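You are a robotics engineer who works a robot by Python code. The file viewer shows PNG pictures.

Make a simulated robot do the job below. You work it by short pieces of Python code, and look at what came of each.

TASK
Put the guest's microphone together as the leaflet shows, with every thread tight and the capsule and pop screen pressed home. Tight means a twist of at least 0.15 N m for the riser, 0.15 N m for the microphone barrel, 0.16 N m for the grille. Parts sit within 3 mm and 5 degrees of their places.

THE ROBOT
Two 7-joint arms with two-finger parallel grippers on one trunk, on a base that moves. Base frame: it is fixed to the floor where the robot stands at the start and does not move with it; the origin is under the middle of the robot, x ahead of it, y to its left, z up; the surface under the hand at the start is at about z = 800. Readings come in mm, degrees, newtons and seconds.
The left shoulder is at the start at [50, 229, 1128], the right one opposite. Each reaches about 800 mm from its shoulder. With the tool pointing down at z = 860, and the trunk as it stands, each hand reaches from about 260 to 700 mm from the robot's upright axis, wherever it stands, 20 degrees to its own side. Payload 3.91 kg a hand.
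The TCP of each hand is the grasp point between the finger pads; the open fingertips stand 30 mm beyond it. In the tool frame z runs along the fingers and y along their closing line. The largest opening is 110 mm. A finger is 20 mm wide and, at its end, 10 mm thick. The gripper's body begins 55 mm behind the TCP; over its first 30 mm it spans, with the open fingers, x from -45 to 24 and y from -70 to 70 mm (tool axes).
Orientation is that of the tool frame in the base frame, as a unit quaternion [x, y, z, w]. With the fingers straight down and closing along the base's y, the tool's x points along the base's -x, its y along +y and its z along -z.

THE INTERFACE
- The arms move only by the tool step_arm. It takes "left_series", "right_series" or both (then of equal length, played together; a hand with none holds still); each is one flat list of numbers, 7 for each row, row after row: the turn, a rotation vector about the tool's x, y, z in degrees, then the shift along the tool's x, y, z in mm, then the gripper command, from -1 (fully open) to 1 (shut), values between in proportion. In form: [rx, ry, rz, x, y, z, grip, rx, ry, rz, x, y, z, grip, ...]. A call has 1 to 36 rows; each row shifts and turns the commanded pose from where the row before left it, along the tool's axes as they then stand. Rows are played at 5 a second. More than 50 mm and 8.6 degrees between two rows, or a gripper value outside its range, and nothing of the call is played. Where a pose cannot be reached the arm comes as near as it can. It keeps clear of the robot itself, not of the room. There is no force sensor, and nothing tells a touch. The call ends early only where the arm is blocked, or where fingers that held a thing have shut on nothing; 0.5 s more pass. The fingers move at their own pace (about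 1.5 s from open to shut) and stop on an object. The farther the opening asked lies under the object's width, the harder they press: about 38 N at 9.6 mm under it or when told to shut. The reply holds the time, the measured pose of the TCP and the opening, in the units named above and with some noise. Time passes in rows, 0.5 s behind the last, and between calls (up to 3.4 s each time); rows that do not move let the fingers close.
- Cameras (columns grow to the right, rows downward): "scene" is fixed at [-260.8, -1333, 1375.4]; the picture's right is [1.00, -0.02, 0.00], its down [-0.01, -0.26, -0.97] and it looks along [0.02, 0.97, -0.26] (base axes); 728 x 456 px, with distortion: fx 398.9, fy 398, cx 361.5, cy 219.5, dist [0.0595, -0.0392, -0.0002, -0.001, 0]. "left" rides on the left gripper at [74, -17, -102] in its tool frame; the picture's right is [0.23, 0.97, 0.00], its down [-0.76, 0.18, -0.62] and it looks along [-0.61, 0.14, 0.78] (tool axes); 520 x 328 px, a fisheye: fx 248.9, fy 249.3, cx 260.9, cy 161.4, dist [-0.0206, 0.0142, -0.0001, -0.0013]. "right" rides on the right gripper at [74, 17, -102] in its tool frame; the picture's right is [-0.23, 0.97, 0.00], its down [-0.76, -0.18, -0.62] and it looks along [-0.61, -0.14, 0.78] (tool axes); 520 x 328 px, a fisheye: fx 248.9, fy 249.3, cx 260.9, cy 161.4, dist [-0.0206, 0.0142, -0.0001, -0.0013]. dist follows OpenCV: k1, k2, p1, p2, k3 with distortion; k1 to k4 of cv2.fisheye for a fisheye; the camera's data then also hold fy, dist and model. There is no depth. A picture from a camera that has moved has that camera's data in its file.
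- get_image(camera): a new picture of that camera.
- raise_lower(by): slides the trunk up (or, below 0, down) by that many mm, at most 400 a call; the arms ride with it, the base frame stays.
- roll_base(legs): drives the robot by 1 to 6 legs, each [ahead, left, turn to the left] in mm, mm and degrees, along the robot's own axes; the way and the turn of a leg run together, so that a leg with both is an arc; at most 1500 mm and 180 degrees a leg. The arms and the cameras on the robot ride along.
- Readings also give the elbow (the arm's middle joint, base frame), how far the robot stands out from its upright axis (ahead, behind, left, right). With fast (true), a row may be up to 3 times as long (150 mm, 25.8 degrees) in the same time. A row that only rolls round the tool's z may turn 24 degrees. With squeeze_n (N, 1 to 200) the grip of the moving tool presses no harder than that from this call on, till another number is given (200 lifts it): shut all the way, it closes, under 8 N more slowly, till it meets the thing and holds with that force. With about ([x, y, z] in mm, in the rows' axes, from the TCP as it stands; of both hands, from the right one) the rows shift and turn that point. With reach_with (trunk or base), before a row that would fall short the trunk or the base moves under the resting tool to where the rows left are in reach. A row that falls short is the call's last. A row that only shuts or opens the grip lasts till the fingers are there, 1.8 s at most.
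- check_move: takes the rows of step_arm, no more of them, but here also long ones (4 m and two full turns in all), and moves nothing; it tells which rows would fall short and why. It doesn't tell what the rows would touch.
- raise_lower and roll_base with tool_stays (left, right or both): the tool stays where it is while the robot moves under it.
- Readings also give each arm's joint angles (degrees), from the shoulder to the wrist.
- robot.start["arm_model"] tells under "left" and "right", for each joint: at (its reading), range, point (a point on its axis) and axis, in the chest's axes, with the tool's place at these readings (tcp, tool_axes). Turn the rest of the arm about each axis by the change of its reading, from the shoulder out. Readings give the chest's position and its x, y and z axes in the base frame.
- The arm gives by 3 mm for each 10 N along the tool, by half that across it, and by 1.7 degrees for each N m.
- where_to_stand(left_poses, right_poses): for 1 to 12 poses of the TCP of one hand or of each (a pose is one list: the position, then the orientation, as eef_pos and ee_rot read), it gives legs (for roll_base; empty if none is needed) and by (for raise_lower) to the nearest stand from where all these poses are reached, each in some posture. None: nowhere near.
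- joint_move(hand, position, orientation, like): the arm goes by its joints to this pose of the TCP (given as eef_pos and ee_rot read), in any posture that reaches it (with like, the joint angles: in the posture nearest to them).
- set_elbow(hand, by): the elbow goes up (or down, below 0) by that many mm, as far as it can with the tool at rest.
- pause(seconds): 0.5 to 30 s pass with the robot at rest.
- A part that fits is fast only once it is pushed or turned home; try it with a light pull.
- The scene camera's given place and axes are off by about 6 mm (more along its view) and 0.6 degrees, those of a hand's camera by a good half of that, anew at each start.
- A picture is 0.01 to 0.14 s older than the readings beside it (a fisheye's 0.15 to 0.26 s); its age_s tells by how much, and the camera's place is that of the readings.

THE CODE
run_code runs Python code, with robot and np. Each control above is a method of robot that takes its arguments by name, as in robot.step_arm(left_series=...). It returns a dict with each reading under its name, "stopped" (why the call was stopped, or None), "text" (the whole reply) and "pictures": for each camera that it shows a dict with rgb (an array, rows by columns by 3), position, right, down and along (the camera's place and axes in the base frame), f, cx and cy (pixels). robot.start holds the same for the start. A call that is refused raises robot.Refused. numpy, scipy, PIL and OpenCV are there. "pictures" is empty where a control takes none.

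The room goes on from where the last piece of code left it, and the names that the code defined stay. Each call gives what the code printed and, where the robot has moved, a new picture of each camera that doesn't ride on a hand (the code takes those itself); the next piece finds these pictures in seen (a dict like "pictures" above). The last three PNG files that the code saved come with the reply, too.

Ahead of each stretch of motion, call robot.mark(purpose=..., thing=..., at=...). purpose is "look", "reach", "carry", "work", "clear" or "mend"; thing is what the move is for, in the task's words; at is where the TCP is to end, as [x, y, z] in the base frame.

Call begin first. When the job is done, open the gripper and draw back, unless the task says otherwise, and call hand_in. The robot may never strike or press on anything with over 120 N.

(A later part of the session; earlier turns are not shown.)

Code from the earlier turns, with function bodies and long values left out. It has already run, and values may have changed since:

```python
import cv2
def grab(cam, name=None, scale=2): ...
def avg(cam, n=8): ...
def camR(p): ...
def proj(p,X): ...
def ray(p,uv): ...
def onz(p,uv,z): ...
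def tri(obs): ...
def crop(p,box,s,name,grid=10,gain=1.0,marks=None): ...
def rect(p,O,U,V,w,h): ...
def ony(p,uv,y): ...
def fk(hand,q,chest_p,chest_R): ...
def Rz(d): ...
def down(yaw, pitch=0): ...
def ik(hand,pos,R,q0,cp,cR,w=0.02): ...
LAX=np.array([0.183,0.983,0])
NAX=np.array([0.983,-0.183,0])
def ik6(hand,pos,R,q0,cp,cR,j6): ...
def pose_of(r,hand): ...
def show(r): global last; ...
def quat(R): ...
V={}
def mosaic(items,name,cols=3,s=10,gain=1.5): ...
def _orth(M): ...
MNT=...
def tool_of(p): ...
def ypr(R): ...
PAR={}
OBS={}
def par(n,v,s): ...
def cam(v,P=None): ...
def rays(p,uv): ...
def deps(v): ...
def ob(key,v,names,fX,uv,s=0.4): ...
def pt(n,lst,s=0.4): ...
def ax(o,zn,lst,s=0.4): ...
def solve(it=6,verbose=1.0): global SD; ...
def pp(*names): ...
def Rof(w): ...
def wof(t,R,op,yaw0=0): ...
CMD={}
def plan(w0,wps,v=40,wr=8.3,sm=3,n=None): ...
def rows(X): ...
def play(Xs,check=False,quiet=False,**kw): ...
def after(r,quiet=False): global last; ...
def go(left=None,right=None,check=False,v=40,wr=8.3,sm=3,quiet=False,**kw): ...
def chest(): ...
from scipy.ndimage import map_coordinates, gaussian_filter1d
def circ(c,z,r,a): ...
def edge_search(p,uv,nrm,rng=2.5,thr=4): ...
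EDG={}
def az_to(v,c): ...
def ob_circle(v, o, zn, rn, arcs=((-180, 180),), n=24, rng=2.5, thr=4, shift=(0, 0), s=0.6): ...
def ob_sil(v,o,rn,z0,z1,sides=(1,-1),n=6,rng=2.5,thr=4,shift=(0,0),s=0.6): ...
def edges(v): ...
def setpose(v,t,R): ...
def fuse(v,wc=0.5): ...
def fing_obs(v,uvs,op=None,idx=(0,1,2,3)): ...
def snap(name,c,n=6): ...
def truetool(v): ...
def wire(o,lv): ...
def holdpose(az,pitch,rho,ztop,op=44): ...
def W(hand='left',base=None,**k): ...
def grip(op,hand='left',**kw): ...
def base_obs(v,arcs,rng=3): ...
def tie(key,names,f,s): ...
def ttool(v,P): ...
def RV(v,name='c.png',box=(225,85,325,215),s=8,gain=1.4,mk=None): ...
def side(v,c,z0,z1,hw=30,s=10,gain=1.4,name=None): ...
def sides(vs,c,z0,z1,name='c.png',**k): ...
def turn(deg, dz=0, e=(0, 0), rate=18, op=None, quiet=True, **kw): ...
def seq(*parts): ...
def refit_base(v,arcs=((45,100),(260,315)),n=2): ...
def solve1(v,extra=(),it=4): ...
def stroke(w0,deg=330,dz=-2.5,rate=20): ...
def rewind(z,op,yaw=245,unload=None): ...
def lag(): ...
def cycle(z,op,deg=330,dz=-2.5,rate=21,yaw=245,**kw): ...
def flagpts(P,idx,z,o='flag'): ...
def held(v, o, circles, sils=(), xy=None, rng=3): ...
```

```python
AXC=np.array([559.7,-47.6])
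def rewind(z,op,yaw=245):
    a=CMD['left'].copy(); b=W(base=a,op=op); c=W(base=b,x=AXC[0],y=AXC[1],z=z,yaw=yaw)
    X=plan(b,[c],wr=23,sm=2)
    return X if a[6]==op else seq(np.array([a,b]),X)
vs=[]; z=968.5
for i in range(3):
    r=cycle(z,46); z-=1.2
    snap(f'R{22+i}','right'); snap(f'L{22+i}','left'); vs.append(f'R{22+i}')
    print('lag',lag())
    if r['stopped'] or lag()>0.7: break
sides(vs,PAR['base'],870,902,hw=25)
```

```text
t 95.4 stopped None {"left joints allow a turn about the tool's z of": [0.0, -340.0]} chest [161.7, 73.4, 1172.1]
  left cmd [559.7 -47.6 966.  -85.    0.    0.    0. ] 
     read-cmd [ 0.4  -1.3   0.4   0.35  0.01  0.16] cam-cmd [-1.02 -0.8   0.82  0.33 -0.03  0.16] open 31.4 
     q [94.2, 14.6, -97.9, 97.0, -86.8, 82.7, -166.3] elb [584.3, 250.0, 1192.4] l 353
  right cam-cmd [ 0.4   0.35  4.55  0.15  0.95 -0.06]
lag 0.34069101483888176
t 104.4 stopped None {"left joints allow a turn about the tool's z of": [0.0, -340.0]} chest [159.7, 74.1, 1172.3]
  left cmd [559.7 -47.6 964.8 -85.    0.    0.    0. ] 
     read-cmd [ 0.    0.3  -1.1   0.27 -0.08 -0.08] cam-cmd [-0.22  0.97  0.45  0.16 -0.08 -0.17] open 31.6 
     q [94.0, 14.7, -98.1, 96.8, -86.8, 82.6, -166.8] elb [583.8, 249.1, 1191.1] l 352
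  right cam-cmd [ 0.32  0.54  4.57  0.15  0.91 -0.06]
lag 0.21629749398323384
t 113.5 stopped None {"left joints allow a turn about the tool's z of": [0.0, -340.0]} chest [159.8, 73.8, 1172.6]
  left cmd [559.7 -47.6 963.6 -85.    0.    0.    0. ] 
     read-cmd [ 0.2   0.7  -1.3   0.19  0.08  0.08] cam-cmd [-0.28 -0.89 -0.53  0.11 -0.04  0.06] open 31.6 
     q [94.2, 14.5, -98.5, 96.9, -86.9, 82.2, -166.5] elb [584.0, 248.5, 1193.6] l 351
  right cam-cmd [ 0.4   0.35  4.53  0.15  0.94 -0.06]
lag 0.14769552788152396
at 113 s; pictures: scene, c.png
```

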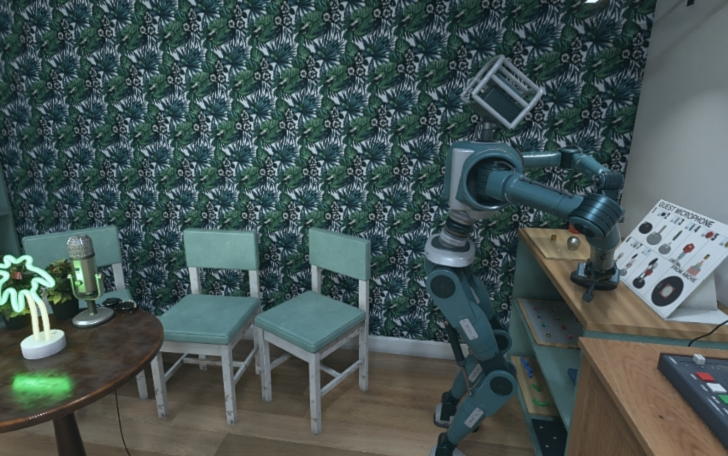

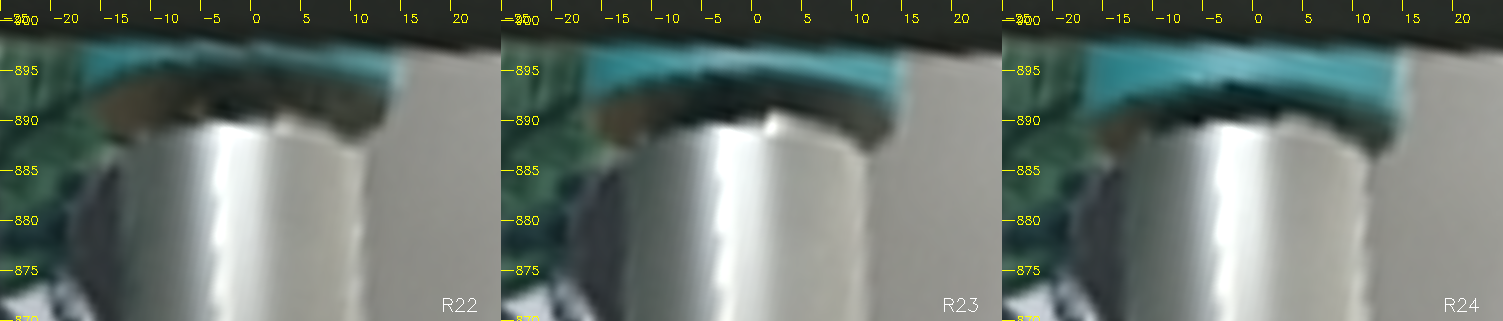

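```python
r=cycle(z,46); z-=1.2
snap('R25','right'); snap('L25','left'); print('lag',lag())
sides(['R23','R24','R25'],PAR['base'],870,902,hw=25)
```

```text
t 122.3 stopped None {"left joints allow a turn about the tool's z of": [0.0, -340.0]} chest [163.4, 73.7, 1175.2]
  left cmd [559.7 -47.6 962.4 -85.    0.    0.    0. ] 
     read-cmd [-0.8   1.6  -3.1   0.68  0.01  0.16] cam-cmd [-0.97  0.24 -2.22  0.57  0.01  0.19] open 31.7 
     q [93.6, 14.6, -98.7, 97.0, -87.6, 81.9, -165.9] elb [581.4, 250.2, 1188.9] l 352
  right cam-cmd [ 0.5   1.04  4.39  0.27  0.87 -0.13]
lag 0.6207517830691529
at 122 s; pictures: scene, c.png
```

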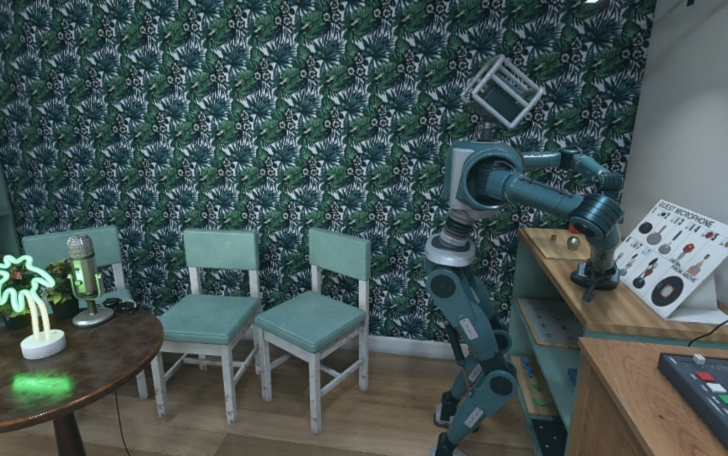

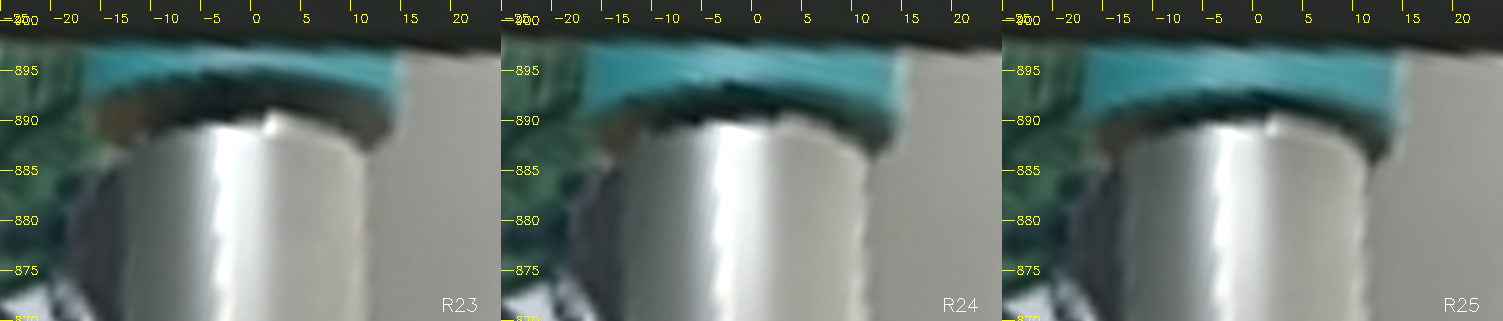

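```python
robot.mark(purpose='clear',thing='microphone barrel',at=[559.6,-47.6,962])
grip(48); print('lag',lag()); snap('L26','left'); snap('R26','right')
# gripper housing width
p=cam('L0'); t,R=truetool('L0')
for uv in [(38,300),(70,232),(97,172),(403,221),(420,268),(437,325),(62,200),(85,163)]:
    o=R.T@(p['position']-t); d=R.T@ray(p,uv)
    print(uv,[np.round(o+d*(x-o[0])/d[0]) for x in (24,15)])
# wall by plane sweep
def patch(v,O,U,Vv,w,h):
    g=rect(cam(v),O,U,Vv,w,h).astype(np.float32).mean(2); g=g-cv2.GaussianBlur(g,(0,0),8); g=cv2.GaussianBlur(g,(0,0),1.2); return g/ g.std()
for pair,(n0,n1,z0,z1) in [(('R3','R6'),(100,400,900,1050)),(('L0','R3'),(150,400,830,980)),(('L0','L1'),(150,330,200,500)),(('L1','L2'),(330,430,150,450)),(('L16','R3'),(470,560,830,880))]:
    sc=[]
    ls=np.arange(680,790,2.)
    for l in ls:
        O=LAX*l+NAX*n0+[0,0,z1]; a,b=[patch(v,O,NAX*(n1-n0),np.array([0,0,z0-z1]),int((n1-n0)/2),int((z1-z0)/2)) for v in pair]; sc.append((a*b).mean())
    print(pair,ls[np.argmax(sc)],round(max(sc),2))
for v,uvs in (('L15',[(53,37),(130,178),(37,19)]),('L16',[(29,40),(75,205)])):
    for uv in uvs: X=onz(cam(v),uv,812); print(v,uv,X,LAX@X)
crop(V['L16'],(0,0,150,135),8,'a.png',gain=1.5)
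crop(V['L15'],(0,70,110,240),6,'b.png',gain=2.2)
mosaic([('R0',(460,185),35),('R2',(490,80),30),('S0',(600,205),22),('L2',(55,215),25)],'c.png',4,gain=2)
```

```text
t 122.8 stopped None {"left joints allow a turn about the tool's z of": [0.0, -340.0]} chest [163.3, 73.5, 1175.1]
  left cmd [559.7 -47.6 962.4 -85.    0.    0.   48. ] 
     read-cmd [-1.    1.4  -4.4   0.59  0.01  0.16] cam-cmd [-0.9   0.87 -3.54  0.5   0.09  0.16] open 47.4 
     q [93.5, 14.7, -98.8, 97.2, -87.6, 81.8, -165.9] elb [581.4, 250.2, 1188.9] l 352
  right cam-cmd [ 0.43  0.92  4.42  0.26  0.88 -0.13]
lag 0.5439370172062468
(38, 300) [array([  24.,  -52., -100.]), array([ 15., -58., -99.])]
(70, 232) [array([ 24., -51., -80.]), array([ 15., -57., -76.])]
(97, 172) [array([ 24., -54., -57.]), array([ 15., -61., -49.])]
(403, 221) [array([ 24.,  53., -57.]), array([ 15.,  65., -49.])]
(420, 268) [array([ 24.,  52., -78.]), array([ 15.,  63., -73.])]
(437, 325) [array([ 24.,  51., -98.]), array([ 15.,  62., -97.])]
(62, 200) [array([ 24., -59., -71.]), array([ 15., -67., -65.])]
(85, 163) [array([ 24., -60., -55.]), array([ 15., -68., -46.])]
('R3', 'R6') 768.0 0.79
('L0', 'R3') 728.0 0.94
('L0', 'L1') 718.0 0.86
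('L1', 'L2') 788.0 0.13
('L16', 'R3') 722.0 0.78
L15 (53, 37) [948.22 513.89 812.  ] 678.675270298305
L15 (130, 178) [706.47 567.44 812.  ] 687.0767696255571
L15 (37, 19) [989.4  521.57 812.  ] 693.7639437814704
L16 (29, 40) [845.17 537.   812.  ] 682.5330936795978
L16 (75, 205) [612.9  576.69 812.  ] 679.0498383553441
at 123 s; pictures: scene, a.png, b.png, c.png
```

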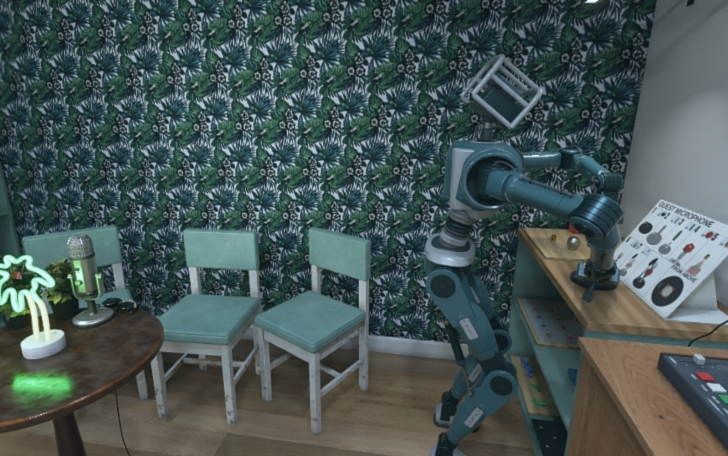

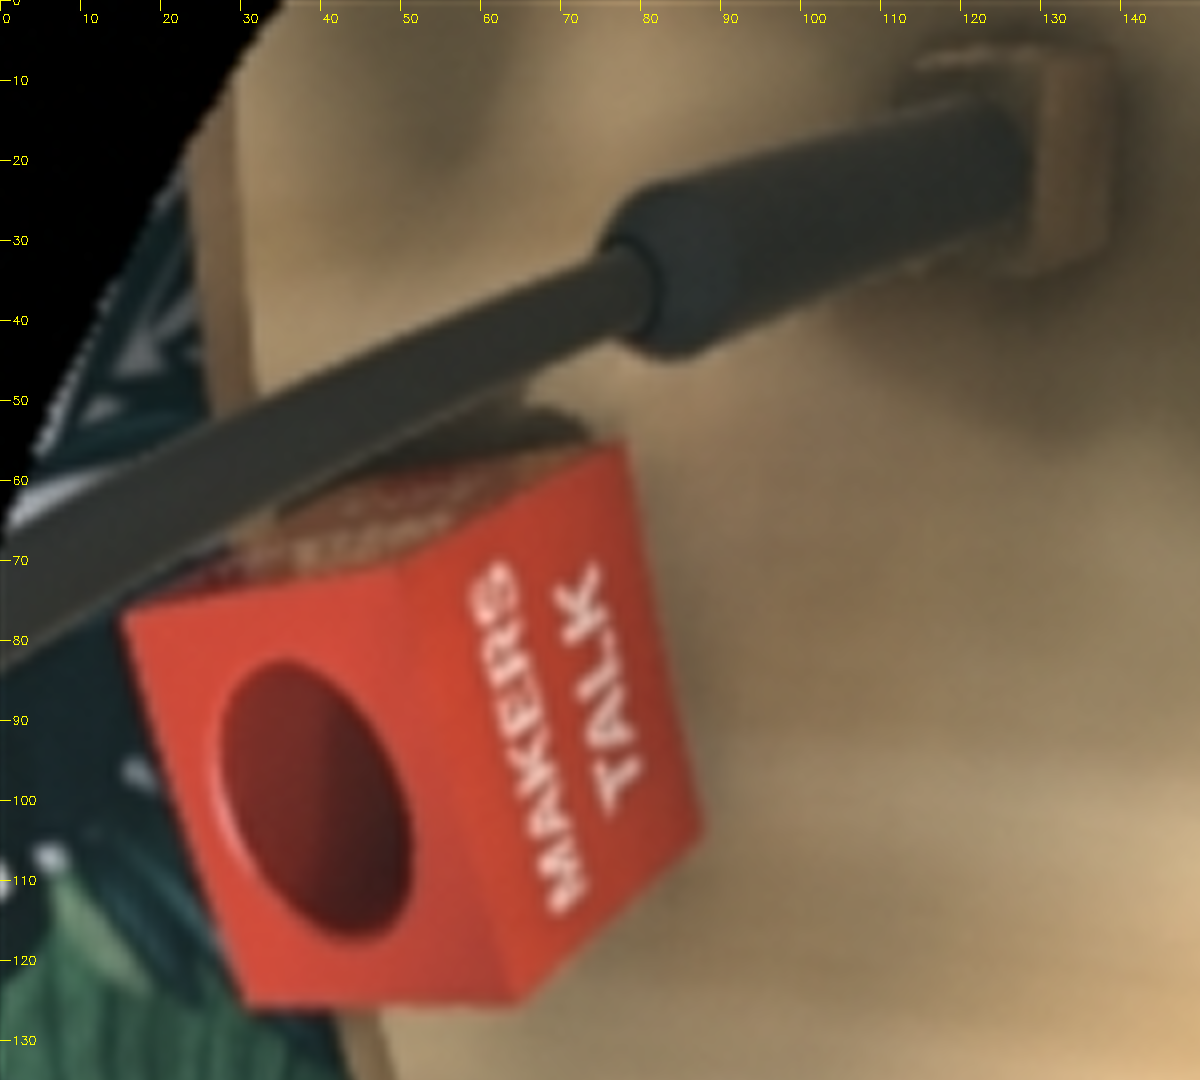

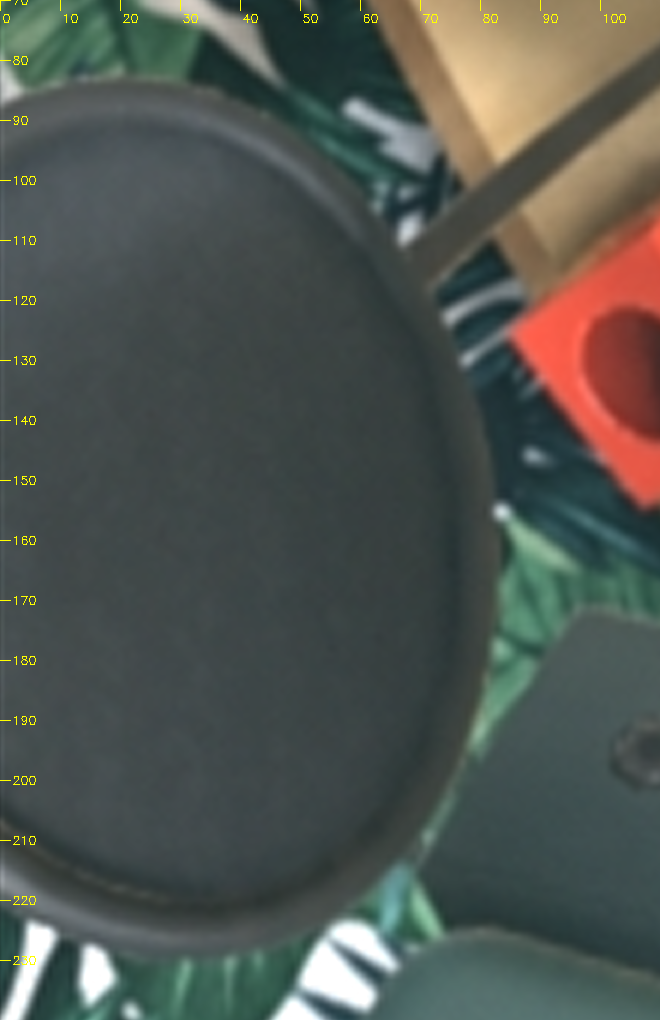

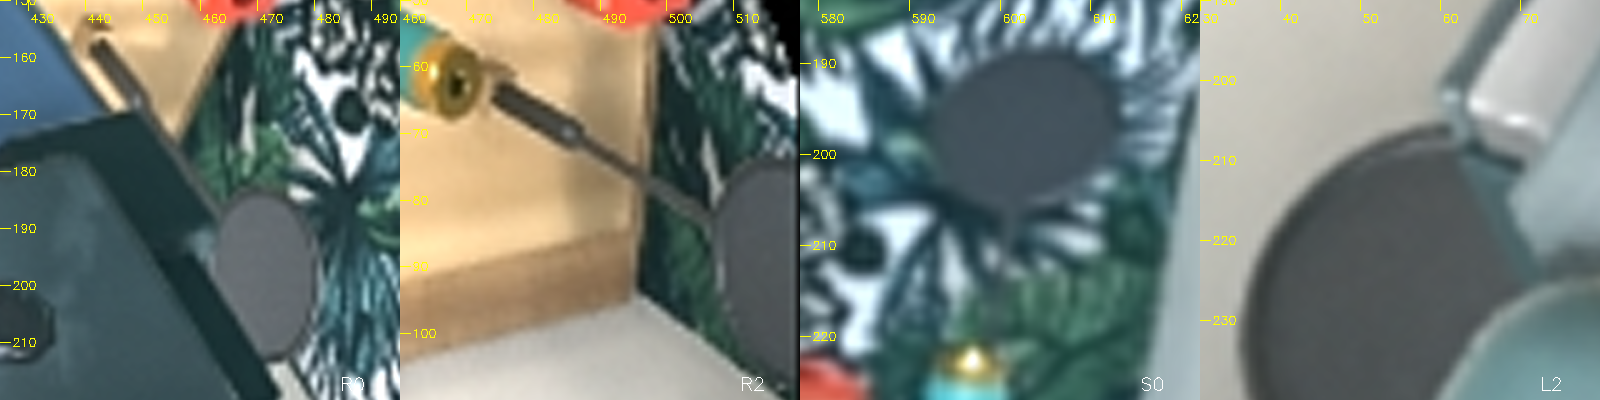

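```python
for v in ['R22','R23','R24','R25','R26']:
    im=side(v,PAR['base'],880,902,hw=25,s=20,gain=1).astype(float); zz=902-np.arange(im.shape[0])/20
    a=(im[...,1]-im[...,0])[:,[*range(260,380),*range(580,700)]].mean(1); g=gaussian_filter1d(a,6,order=1); w=np.clip(-g,0,None)**3; zb=(w*zz).sum()/w.sum()
    a=im[:,400:560].mean((1,2)); g=gaussian_filter1d(a,6,order=1); w=np.clip(g,0,None)**3*(zz<892); zr=(w*zz).sum()/w.sum()
    print(v,round(zb,2),round(zr,2),round(zb-zr,2))
ob('flag_top','L16',['flag','flag_yaw','flag_h','flag_z'],lambda P:flagpts(P,(0,1,2,3),P['flag_z'][0]),[(50,70.5),(65,126),(30.8,126.4),(15,76.7)],0.5)
ob('flag_bot','L16',['flag','flag_yaw','flag_h','tray_z'],lambda P:flagpts(P,(0,1),P['tray_z'][0]),[(78.2,54.8),(88.3,104)],0.5)
par('pop',[845,425],30);par('pop_r',3.5,1);par('slv_r',7,2);par('slv_z',880,20);par('pop_zc',992,15);par('pop_yaw',-10,15);par('pop_R',37,5);par('pop_t',2.5,1);par('hole_r',16.5,2)
ax('pop','slv_z',[('L16',(77.5,35.7)),('L15',(119,74.5)),('R2',(486,70.7)),('R0',(449,168))],0.8)
ax('pop','pop_zc',[('S0',(602.8,197.3)),('R0',(471.2,198.5))],0.6)
solve(3,9)
def ring(P,a,o='pop',zc=None,R=None):
    a=np.radians(a); y=np.radians(P[o+'_yaw'][0]); R=P['pop_R'][0] if R is None else R
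    return np.r_[P[o],P[o+'_zc']]+R*(np.outer(np.sin(a),[np.cos(y),np.sin(y),0])+np.outer(np.cos(a),[0,0,1]))
def ob_ring(v,a,rng=4,o='pop'):
    p=cam(v); X=ring(PAR,a,o); uv=proj(p,X); t=proj(p,ring(PAR,a+.5,o))-uv; t/=np.linalg.norm(t,axis=1)[:,None]; n=np.stack([-t[:,1],t[:,0]],1)
    c=proj(p,np.r_[PAR[o],PAR[o+'_zc']]); n*=np.sign(((uv-c)*n).sum(1))[:,None]
    sc=p['f']/np.linalg.norm(X-p['position'],axis=1); uv=uv+n*(PAR['pop_t'][0]*sc)[:,None]
    ok=(uv[:,0]>5)&(uv[:,0]<p['rgb'].shape[1]-5)&(uv[:,1]>5)
    E=edge_search(V[v],uv[ok],n[ok],rng,2); EDG[(v,o,'ring','')]=E
    def f(P):
        p=cam(v,P); r=rays(p,E); X=ring(P,np.arange(0,360,1.),o)-p['position']; c=np.r_[P[o],P[o+'_zc']]-p['position']
        al=r@X.T; D=np.sqrt(np.maximum((X**2).sum(1)[None]-al**2,0)); i=D.argmin(1); d=D.min(1)
        q=r*al[np.arange(len(r)),i][:,None]-X[i]; sg=np.sign((q*(X[i]-c)).sum(1))
        return (sg*d-P['pop_t'][0])*sc.mean()/0.7
    OBS[(o+':ring',v)]=(deps(v)+[o,o+'_zc',o+'_yaw','pop_R','pop_t'],f,0.7)
for it in range(3):
    for v in ('L15','L16'):
        ob_sil(v,'pop','slv_r',835,868,rng=3); ob_sil(v,'pop','pop_r',888,925,rng=3); ob_circle(v,'flag','flag_z','hole_r',n=24)
    ob_ring('L15',np.r_[40:170:8,190:215:8,265:330:8],rng=8 if it==0 else 3); ob_ring('R0',np.r_[-120:60:15],rng=2)
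    solve(3,9)
pp('pop','pop_r','slv_r','slv_z','pop_zc','pop_yaw','pop_R','pop_t','flag','flag_yaw','flag_h','flag_z','hole_r')
mk=np.vstack([ring(PAR,np.arange(0,360,5.)),wire(PAR['pop'],[(812,PAR['slv_r'][0]),(824,PAR['slv_r'][0]),(PAR['slv_z'],PAR['pop_r'][0]),(930,PAR['pop_r'][0])])])
crop(V['L15'],(0,30,170,240),5,'b.png',gain=2,marks=[proj(cam('L15'),mk)]+edges('L15'))
mosaic([(v,c,h,[proj(cam(v),mk)]) for v,c,h in [('R0',(460,185),35),('R2',(490,80),30),('S0',(600,205),22),('L2',(55,215),25),('L16',(105,30),35),('R3',(280,125),35)]],'c.png',3,gain=2)
```

```text
R22 894.74 889.72 5.03
R23 893.91 889.69 4.23
R24 892.6 889.72 2.88
R25 892.04 889.7 2.34
R26 892.09 889.54 2.56
pop [839.36 413.27] +- [0.52 0.99]
pop_r [3.15] +- [0.09]
slv_r [6.44] +- [0.12]
slv_z [876.41] +- [1.29]
pop_zc [999.16] +- [0.79]
pop_yaw [-1.91] +- [0.81]
pop_R [38.1] +- [1.08]
pop_t [2.9] +- [0.91]
flag [794.18 497.96] +- [0.56 0.79]
flag_yaw [-3.31] +- [0.33]
flag_h [24.99] +- [0.17]
flag_z [851.61] +- [0.67]
hole_r [16.32] +- [0.13]
at 123 s; pictures: b.png, c.png
```

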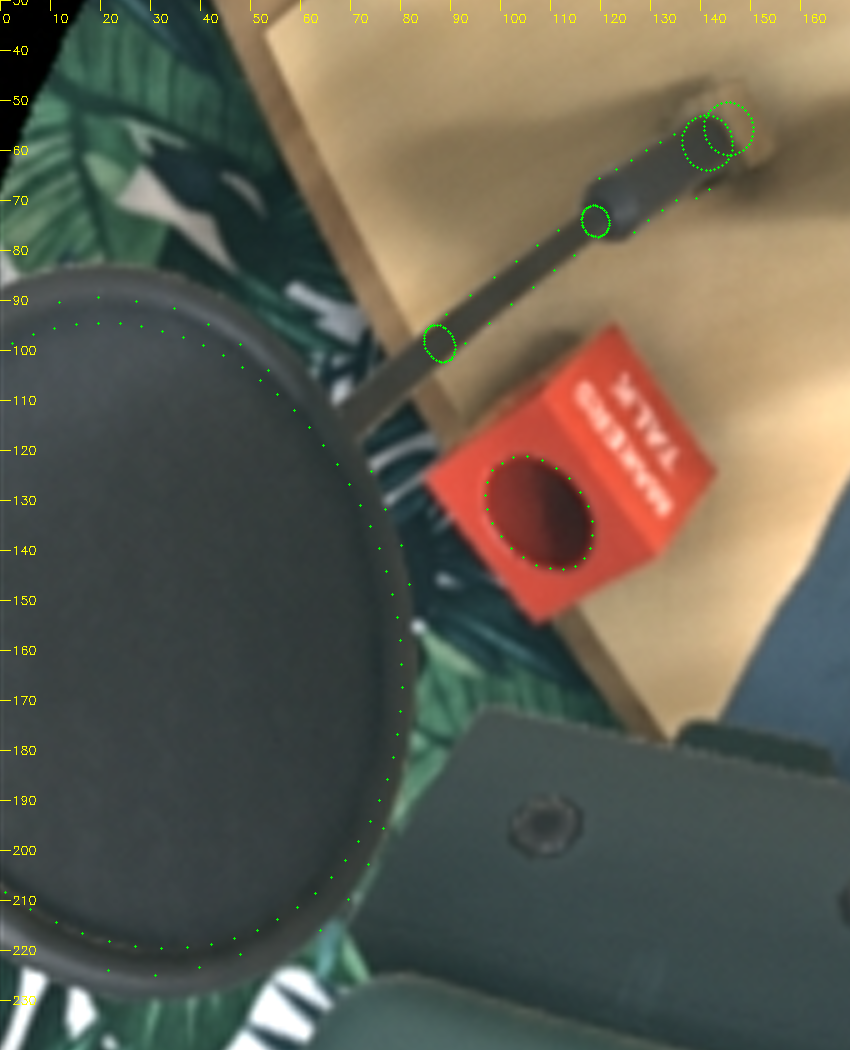

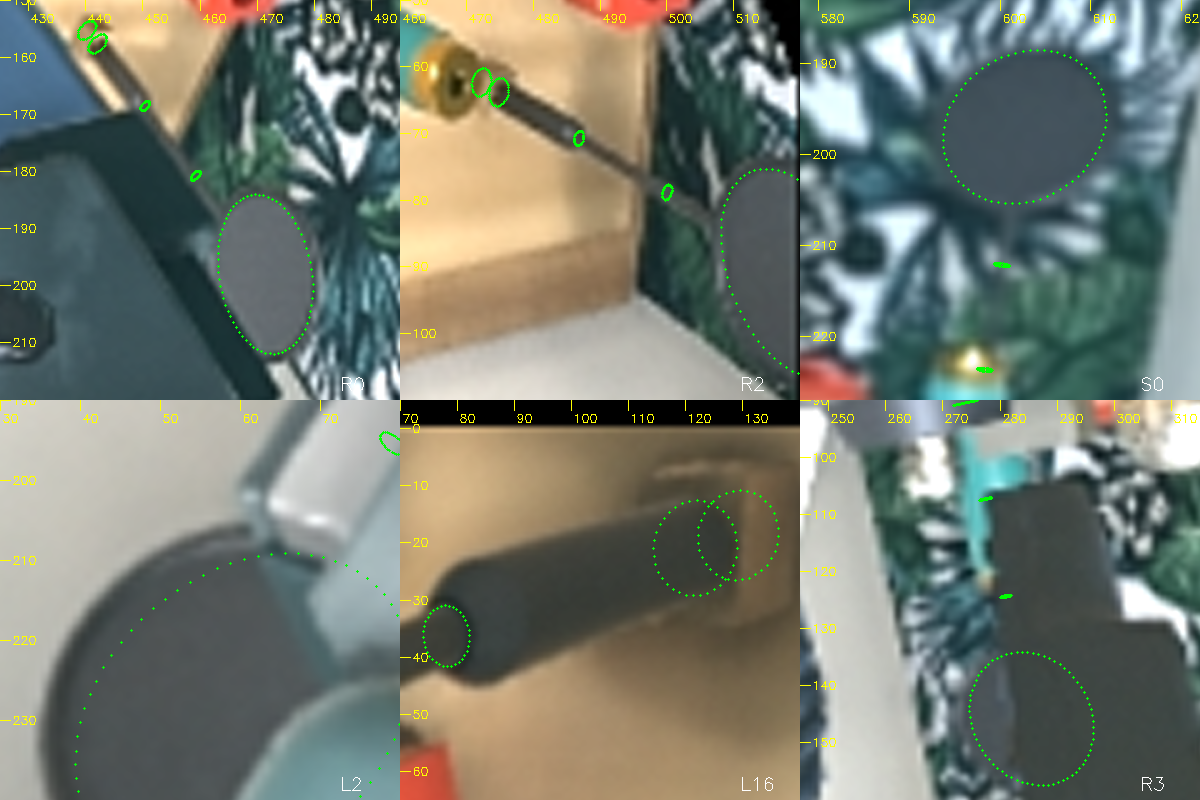

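```python
from scipy.spatial import cKDTree
def boxpts(x,y,z,st=6):
    g=[np.linspace(a,b,max(2,int((b-a)/st)+1)) for a,b in (x,y,z)]
    return np.stack(np.meshgrid(*g),-1).reshape(-1,3)
def gripper_pts(op,hand='left'):
    h=op/2; c,M=MNT[hand]
    P=[boxpts((-10,10),(h,h+11),(0,30)),boxpts((-10,10),(-h-11,-h),(0,30)),boxpts((-10,10),(h,h+16),(-55,5)),boxpts((-10,10),(-h-16,-h),(-55,5)),
       boxpts((-45,24),(-max(58,h+16),max(58,h+16)),(-105,-55)),boxpts((-13,13),(-13,13),(-28,0))@M+c,boxpts((24,80),(c[1]-8,c[1]+8),(-125,-105))]
    P+=[circ([0,0],z,45,np.arange(0,360,10.)) for z in range(-240,-104,8)]
    return np.vstack(P)
def cylpts(c,r,z0,z1): return np.vstack([circ(c,z,rr,np.arange(0,360,12.)) for z in np.linspace(z0,z1,max(2,int((z1-z0)/4))) for rr in (r,r/2)])
ul=PAR['leaf_r']-PAR['leaf_l']; r_=ray(cam('S0'),(661,198.5)); TL2=cam('S0')['position']+r_*np.dot(PAR['leaf_l']-cam('S0')['position'],ul)/np.dot(r_,ul); print(TL2)
g=np.stack(np.meshgrid(np.linspace(0,1,70),np.linspace(0,1,50)),-1).reshape(-1,2)
OBST={'leaflet':PAR['leaf_l']+g[:,:1]*ul+g[:,1:]*(TL2-PAR['leaf_l']),
      'pop':np.vstack([ring(PAR,np.arange(0,360,4.),R=R) for R in (43,30,15)]+[cylpts(PAR['pop'],7,812,960)]),
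      'grille':cylpts(PAR['grille_c'],25,812,868),'caps':cylpts(PAR['caps_t'],11,812,844),'flag':boxpts((-25,25),(-25,25),(812,852),4)@Rz(-3.3).T+np.r_[PAR['flag'],0],
      'mic':np.vstack([cylpts(PAR['base'],16,826,985),cylpts(PAR['base'],21,908,912)])}
def clearance(X,op=None,load=None,skip=(),hand='left'):
    Xd=np.array([a+(b-a)*s for a,b in zip(X[:-1],X[1:]) for s in (0,.33,.66)]+[X[-1]]); out={}
    T={k:cKDTree(p) for k,p in OBST.items() if k not in skip}
    for i,w in enumerate(Xd):
        G=gripper_pts(w[6] if op is None else op,hand)
        if load is not None: G=np.vstack([G,load])
        G=G@Rof(w).T+w[:3]
        for k,tr in T.items():
            d=tr.query(G,distance_upper_bound=80)[0].min(); out[k]=min(out.get(k,(999,0)),(round(float(d),1),i//3))
        out['wall']=min(out.get('wall',(999,0)),(round(float(720-(G@LAX).max()),1),i//3))
    print(len(X)-1,'rows',out)
wp=[W(z=1040,yaw=-55,op=55),W(x=680,y=400,z=1015,yaw=135,op=70),W(x=760,y=494,z=965,yaw=168,op=72),W(x=795,y=497,z=918,yaw=176.5,op=72)]
X=plan(CMD['left'],wp,v=30,wr=8.5); clearance(X); play({'left':X},check=True)
```

```text
[ 833.92   77.05 1065.21]
35 rows {'leaflet': (999, 0), 'pop': (20.2, 32), 'grille': (999, 0), 'caps': (999, 0), 'flag': (37.4, 35), 'mic': (8.2, 0), 'wall': (25.5, 35)}
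{'left': 35} every row is in reach
at 123 s; pictures: scene
```

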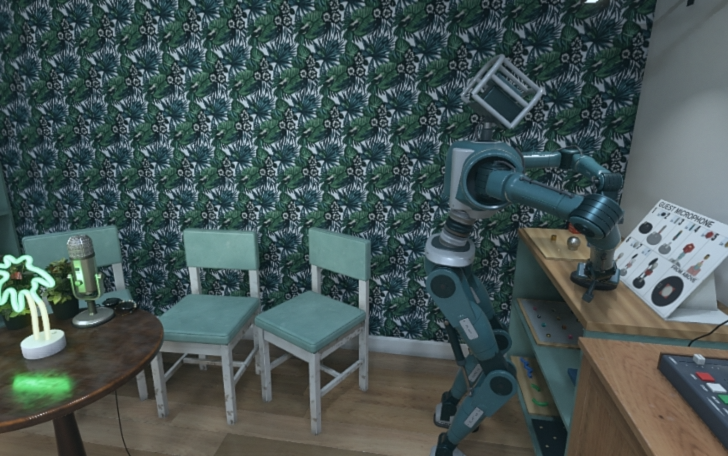

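```python
robot.mark(purpose='reach',thing='flag (red cube of leaflet step 4)',at=[794.2,498,918])
play({'left':X},quiet=True)
snap('L27','left');snap('R27','right');deps('L27')
for it in range(3):
    ob_circle('L27','flag','flag_z','hole_r',n=36,rng=5 if it==0 else 2.5); solve1('L27')
t,R=truetool('L27');print('true-cmd',t-CMD['left'][:3],ypr(R))
def flagwire(o='flag',z=None):
    c=flagpts(PAR,(0,1,2,3,0),PAR['flag_z'][0] if z is None else z,o); return np.array([a+(b-a)*s for a,b in zip(c[:-1],c[1:]) for s in np.arange(0,1,.1)])
crop(V['L27'],(0,0,520,230),3,'b.png',grid=20,gain=1.3)
crop(V['L27'],(190,40,330,170),7,'a.png',gain=1.3,marks=edges('L27')+[proj(cam('L27'),flagwire())])
```

```text
t 130.3 stopped None {"left joints allow a turn about the tool's z of": [170.0, -170.0]} chest [161.2, 74.3, 1171.2]
  left cmd [795.  497.  918.  176.5   0.    0.   72. ] 
     read-cmd [-6.7   3.5  -4.    0.75 -0.12  0.11] cam-cmd [-6.53  3.13 -1.62  0.62 -0.15  0.22] open 72.6 
     q [91.6, 64.6, -108.7, 52.9, -78.7, 76.6, 0.4] elb [497.0, 499.6, 1170.6] l 582
  right cam-cmd [ 0.42  0.92  4.46  0.27  0.9  -0.13]
true-cmd [-9.17  3.59 -6.53] [177.21   0.12   0.12]
at 130 s; pictures: scene, b.png, a.png
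```

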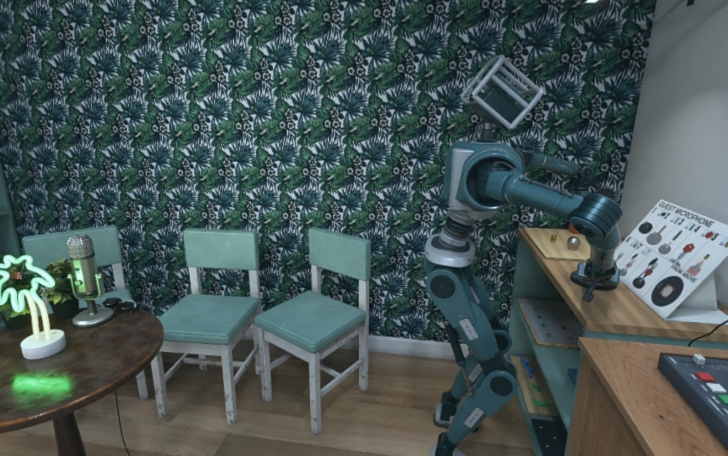

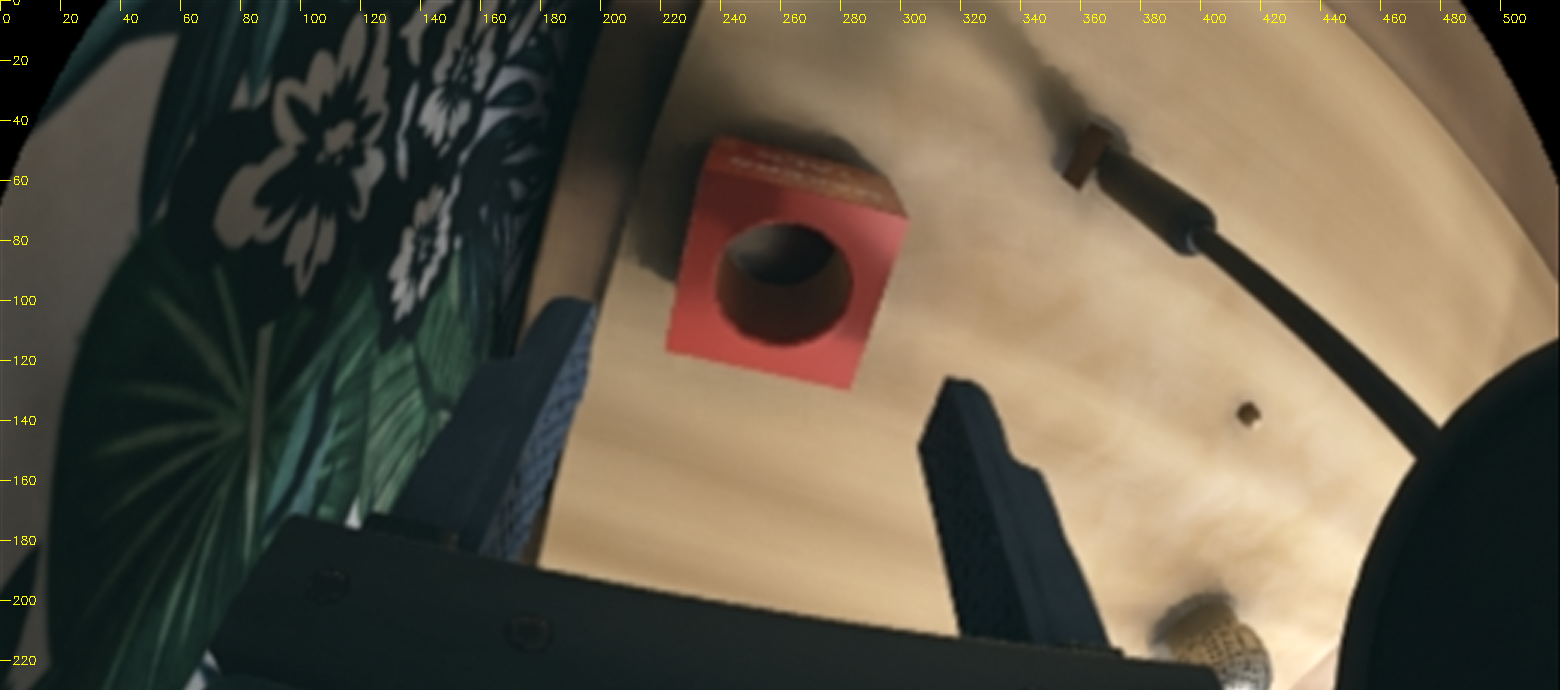

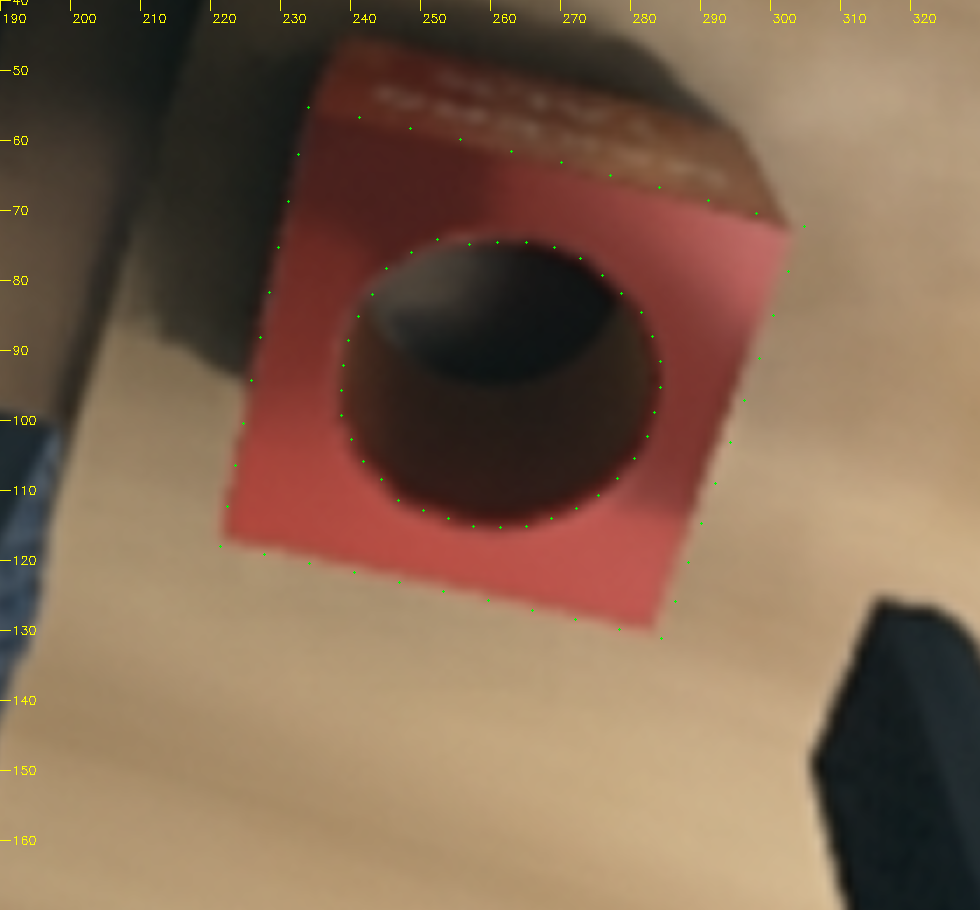

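```python
for k in ('L15','L16'):
    for kk in ('flag_top','flag_bot'):
        d,f,s=OBS[(kk,k)]; OBS[(kk,k)]=(d,(lambda P,f=f:f(P)/1.6),0.8)
ob('flag_top','L27',['flag','flag_yaw','flag_h','flag_z'],lambda P:flagpts(P,(0,1,2,3),P['flag_z'][0]),[(303.3,72.8),(283.4,130),(221.6,116.8),(234.3,55.8)],0.4)
ax('pop','slv_z',[('L27',(400,79.5))],1.0)
solve(3,9)
for it in range(2):
    ob_circle('L27','flag','flag_z','hole_r',n=36); ob_circle('L27','flag','tray_z','hole_r',[(130,230)],n=36)
    ob_sil('L27','pop','slv_r',835,868,rng=3); ob_sil('L27','pop','pop_r',888,945,rng=3)
    solve(2,9)
pp('flag','flag_yaw','flag_h','flag_z','hole_r','pop','v_L27','tray_z','base')
def rebase(v):
    t,R=truetool(v); h=V[v]['cam']; w=wof(t,R,CMD[h][6],CMD[h][3]); print('rebase',(w-CMD[h])[:6]); CMD[h]=w
rebase('L27'); print(CMD['left'])
crop(V['L27'],(190,30,520,230),4,'a.png',gain=1.3,marks=[proj(cam('L27'),np.vstack([flagwire(),flagwire(z=PAR['tray_z'][0]),ring(PAR,np.arange(0,360,5.),R=41)]))])
```

```text
flag [794.69 497.8 ] +- [0.47 0.53]
flag_yaw [-3.52] +- [0.24]
flag_h [24.86] +- [0.13]
flag_z [851.75] +- [0.62]
hole_r [16.57] +- [0.08]
pop [839.7  412.76] +- [0.43 0.6 ]
v_L27 [-0.24  0.45  0.43  0.04 -0.01  0.03] +- [0.52 0.46 0.51 0.06 0.07 0.07]
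tray_z [812.16] +- [0.59]
base [559.68 -47.34] +- [0.23 0.27]
rebase [-7.38  3.5  -3.41  0.75 -0.08  0.14]
[787.62 500.5  914.59 177.25  -0.08   0.14  72.  ]
at 130 s; pictures: a.png
```

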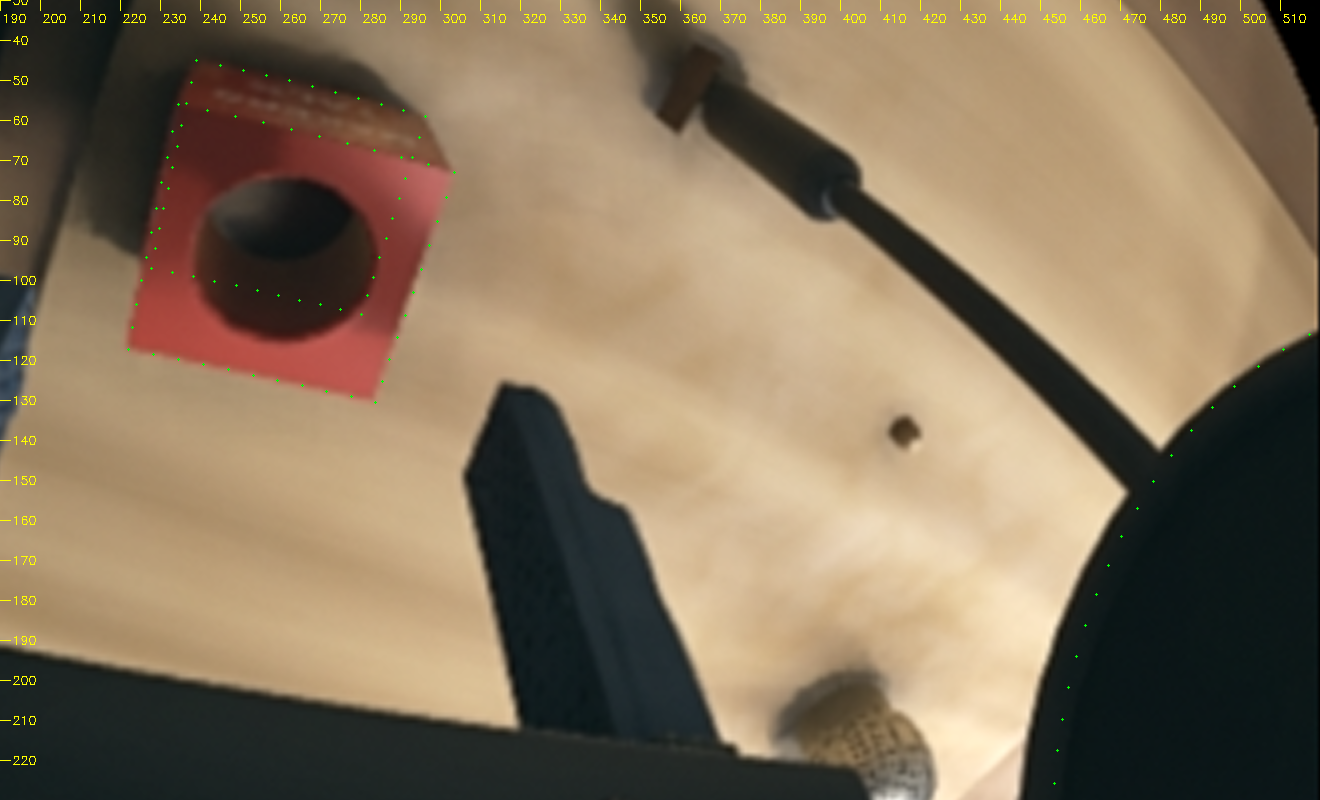

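```python
robot.mark(purpose='reach',thing='flag (red cube of leaflet step 4)',at=[794.7,497.8,853])
a=W(x=794.7,y=497.8,z=888,yaw=176.5,pitch=0,roll=0,op=70)
go(left=[a,W(base=a,z=853,op=66)],v=18,quiet=True)
snap('L28','left');deps('L28')
for it in range(2):
    ob_circle('L28','flag','flag_z','hole_r',n=36,rng=5 if it==0 else 2.5); solve1('L28')
t,R=truetool('L28');e=R.T@(np.r_[PAR['flag'],PAR['flag_z']]-t);print('flag in tool',e)
crop(V['L28'],(150,70,370,220),5,'a.png',gain=1.3,marks=edges('L28')+[proj(cam('L28'),flagwire())])
assert np.abs(e[:2]).max()<2.5
grip(0,squeeze_n=15); snap('L29','left')
assert 44<last['left_opening']<53
wp=[W(z=868),W(x=735,y=490,z=930),W(x=650,y=370,z=1000,yaw=173),W(x=575,y=20,z=1052,yaw=169),W(x=559.7,y=-47.3,z=1052,yaw=168.3),W(x=559.7,y=-47.3,z=1032,yaw=168.3)]
X=plan(CMD['left'],wp,v=[12,28,38,40,28,10]); clearance(X,op=50,load=boxpts((-25,25),(-25,25),(1,41)),skip=('flag',)); play({'left':X},check=True)
```

```text
t 132.0 stopped None {"left joints allow a turn about the tool's z of": [170.0, -180.0]} chest [160.9, 74.9, 1174.9]
  left cmd [794.7 497.8 853.  176.5   0.    0.   66. ] 
     read-cmd [ 0.7  -0.1   1.2  -0.28  0.23 -0.11] cam-cmd [ 1.34 -1.83  1.54 -0.3   0.27 -0.06] open 65.2 
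     q [82.1, 58.4, -109.3, 43.4, -73.5, 69.7, -4.7] elb [515.7, 473.3, 1142.5] l 560
  right cam-cmd [ 0.43  0.92  4.41  0.26  0.88 -0.13]
flag in tool [-0.72  0.19  0.24]
t 133.4 stopped None {"left joints allow a turn about the tool's z of": [170.0, -180.0]} chest [161.0, 74.9, 1174.9]
  left cmd [794.7 497.8 853.  176.5   0.    0.    0. ] 
     read-cmd [ 1.2  -0.4   1.3  -0.28  0.23 -0.11] cam-cmd [ 1.27 -1.99  1.75 -0.32  0.19 -0.01] open 49.7 
     q [82.1, 58.4, -109.2, 43.4, -73.5, 69.6, -4.6] elb [515.7, 473.3, 1142.5] l 560
  right cam-cmd [ 0.52  0.93  4.39  0.26  0.87 -0.13]
25 rows {'leaflet': (999, 0), 'pop': (21.2, 3), 'grille': (999, 0), 'caps': (999, 0), 'mic': (6.1, 25), 'wall': (24.7, 0)}
{'left': 25} every row is in reach
at 133 s; pictures: scene, a.png
```

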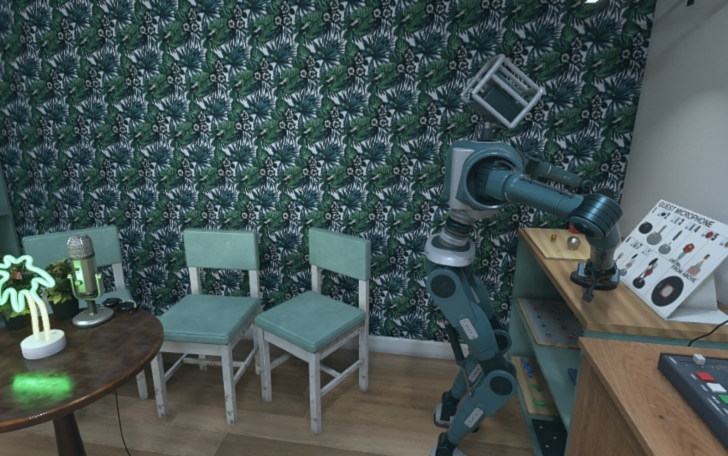

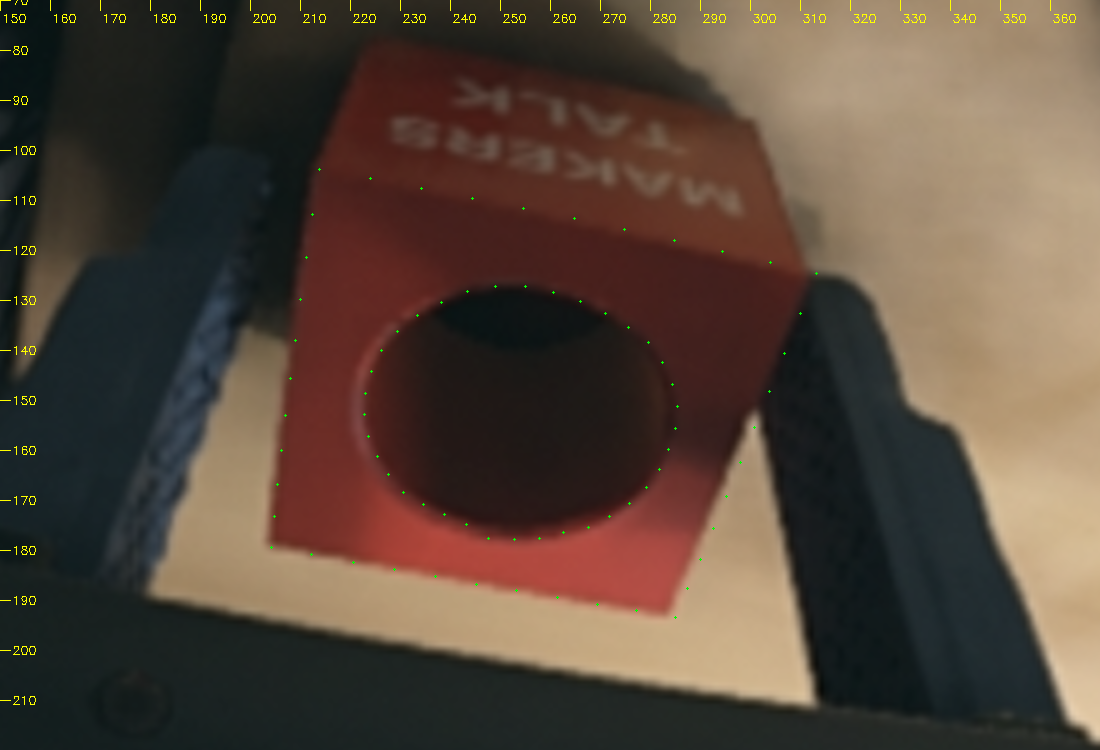

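```python
rebase('L28')
robot.mark(purpose='carry',thing='flag (red cube of leaflet step 4)',at=[559.7,-47.3,1036])
B=W(pitch=0.1,roll=0)
wp=[W(z=868),W(base=B,x=735,y=490,z=930),W(base=B,x=650,y=370,z=1000,yaw=173),W(base=B,x=575,y=20,z=1054,yaw=169),W(base=B,x=560.2,y=-47.3,z=1054,yaw=168.3),W(base=B,x=560.2,y=-47.3,z=1036,yaw=168.3)]
go(left=wp,v=[12,28,38,40,28,10],quiet=True)
snap('L30','left');snap('R30','right');deps('L30');snap('S30','scene')
mk=wire(PAR['base'],[(PAR['base_z1'],PAR['base_r'][0]),(911.7,21),(984.5,13.8)])
crop(V['L30'],(150,0,370,220),5,'a.png',gain=1.3,marks=[proj(cam('L30'),mk)])
```

```text
rebase [ 0.72  0.14 -1.02 -0.3   0.22 -0.12]
t 139.0 stopped None {"left joints allow a turn about the tool's z of": [250.0, -90.0]} chest [160.7, 74.1, 1172.3]
  left cmd [ 560.2  -47.3 1036.   168.3    0.1    0.     0. ] 
     read-cmd [ 0.9  -0.4   0.1   0.11  0.14 -0.09] cam-cmd [ 0.91  0.37  2.36  0.11  0.06 -0.17] open 49.7 
     q [106.5, 14.2, -99.5, 95.6, -74.3, 83.5, 84.0] elb [571.2, 251.1, 1258.5] l 351
  right cam-cmd [ 0.41  0.93  4.45  0.26  0.9  -0.13]
at 139 s; pictures: scene, a.png
```

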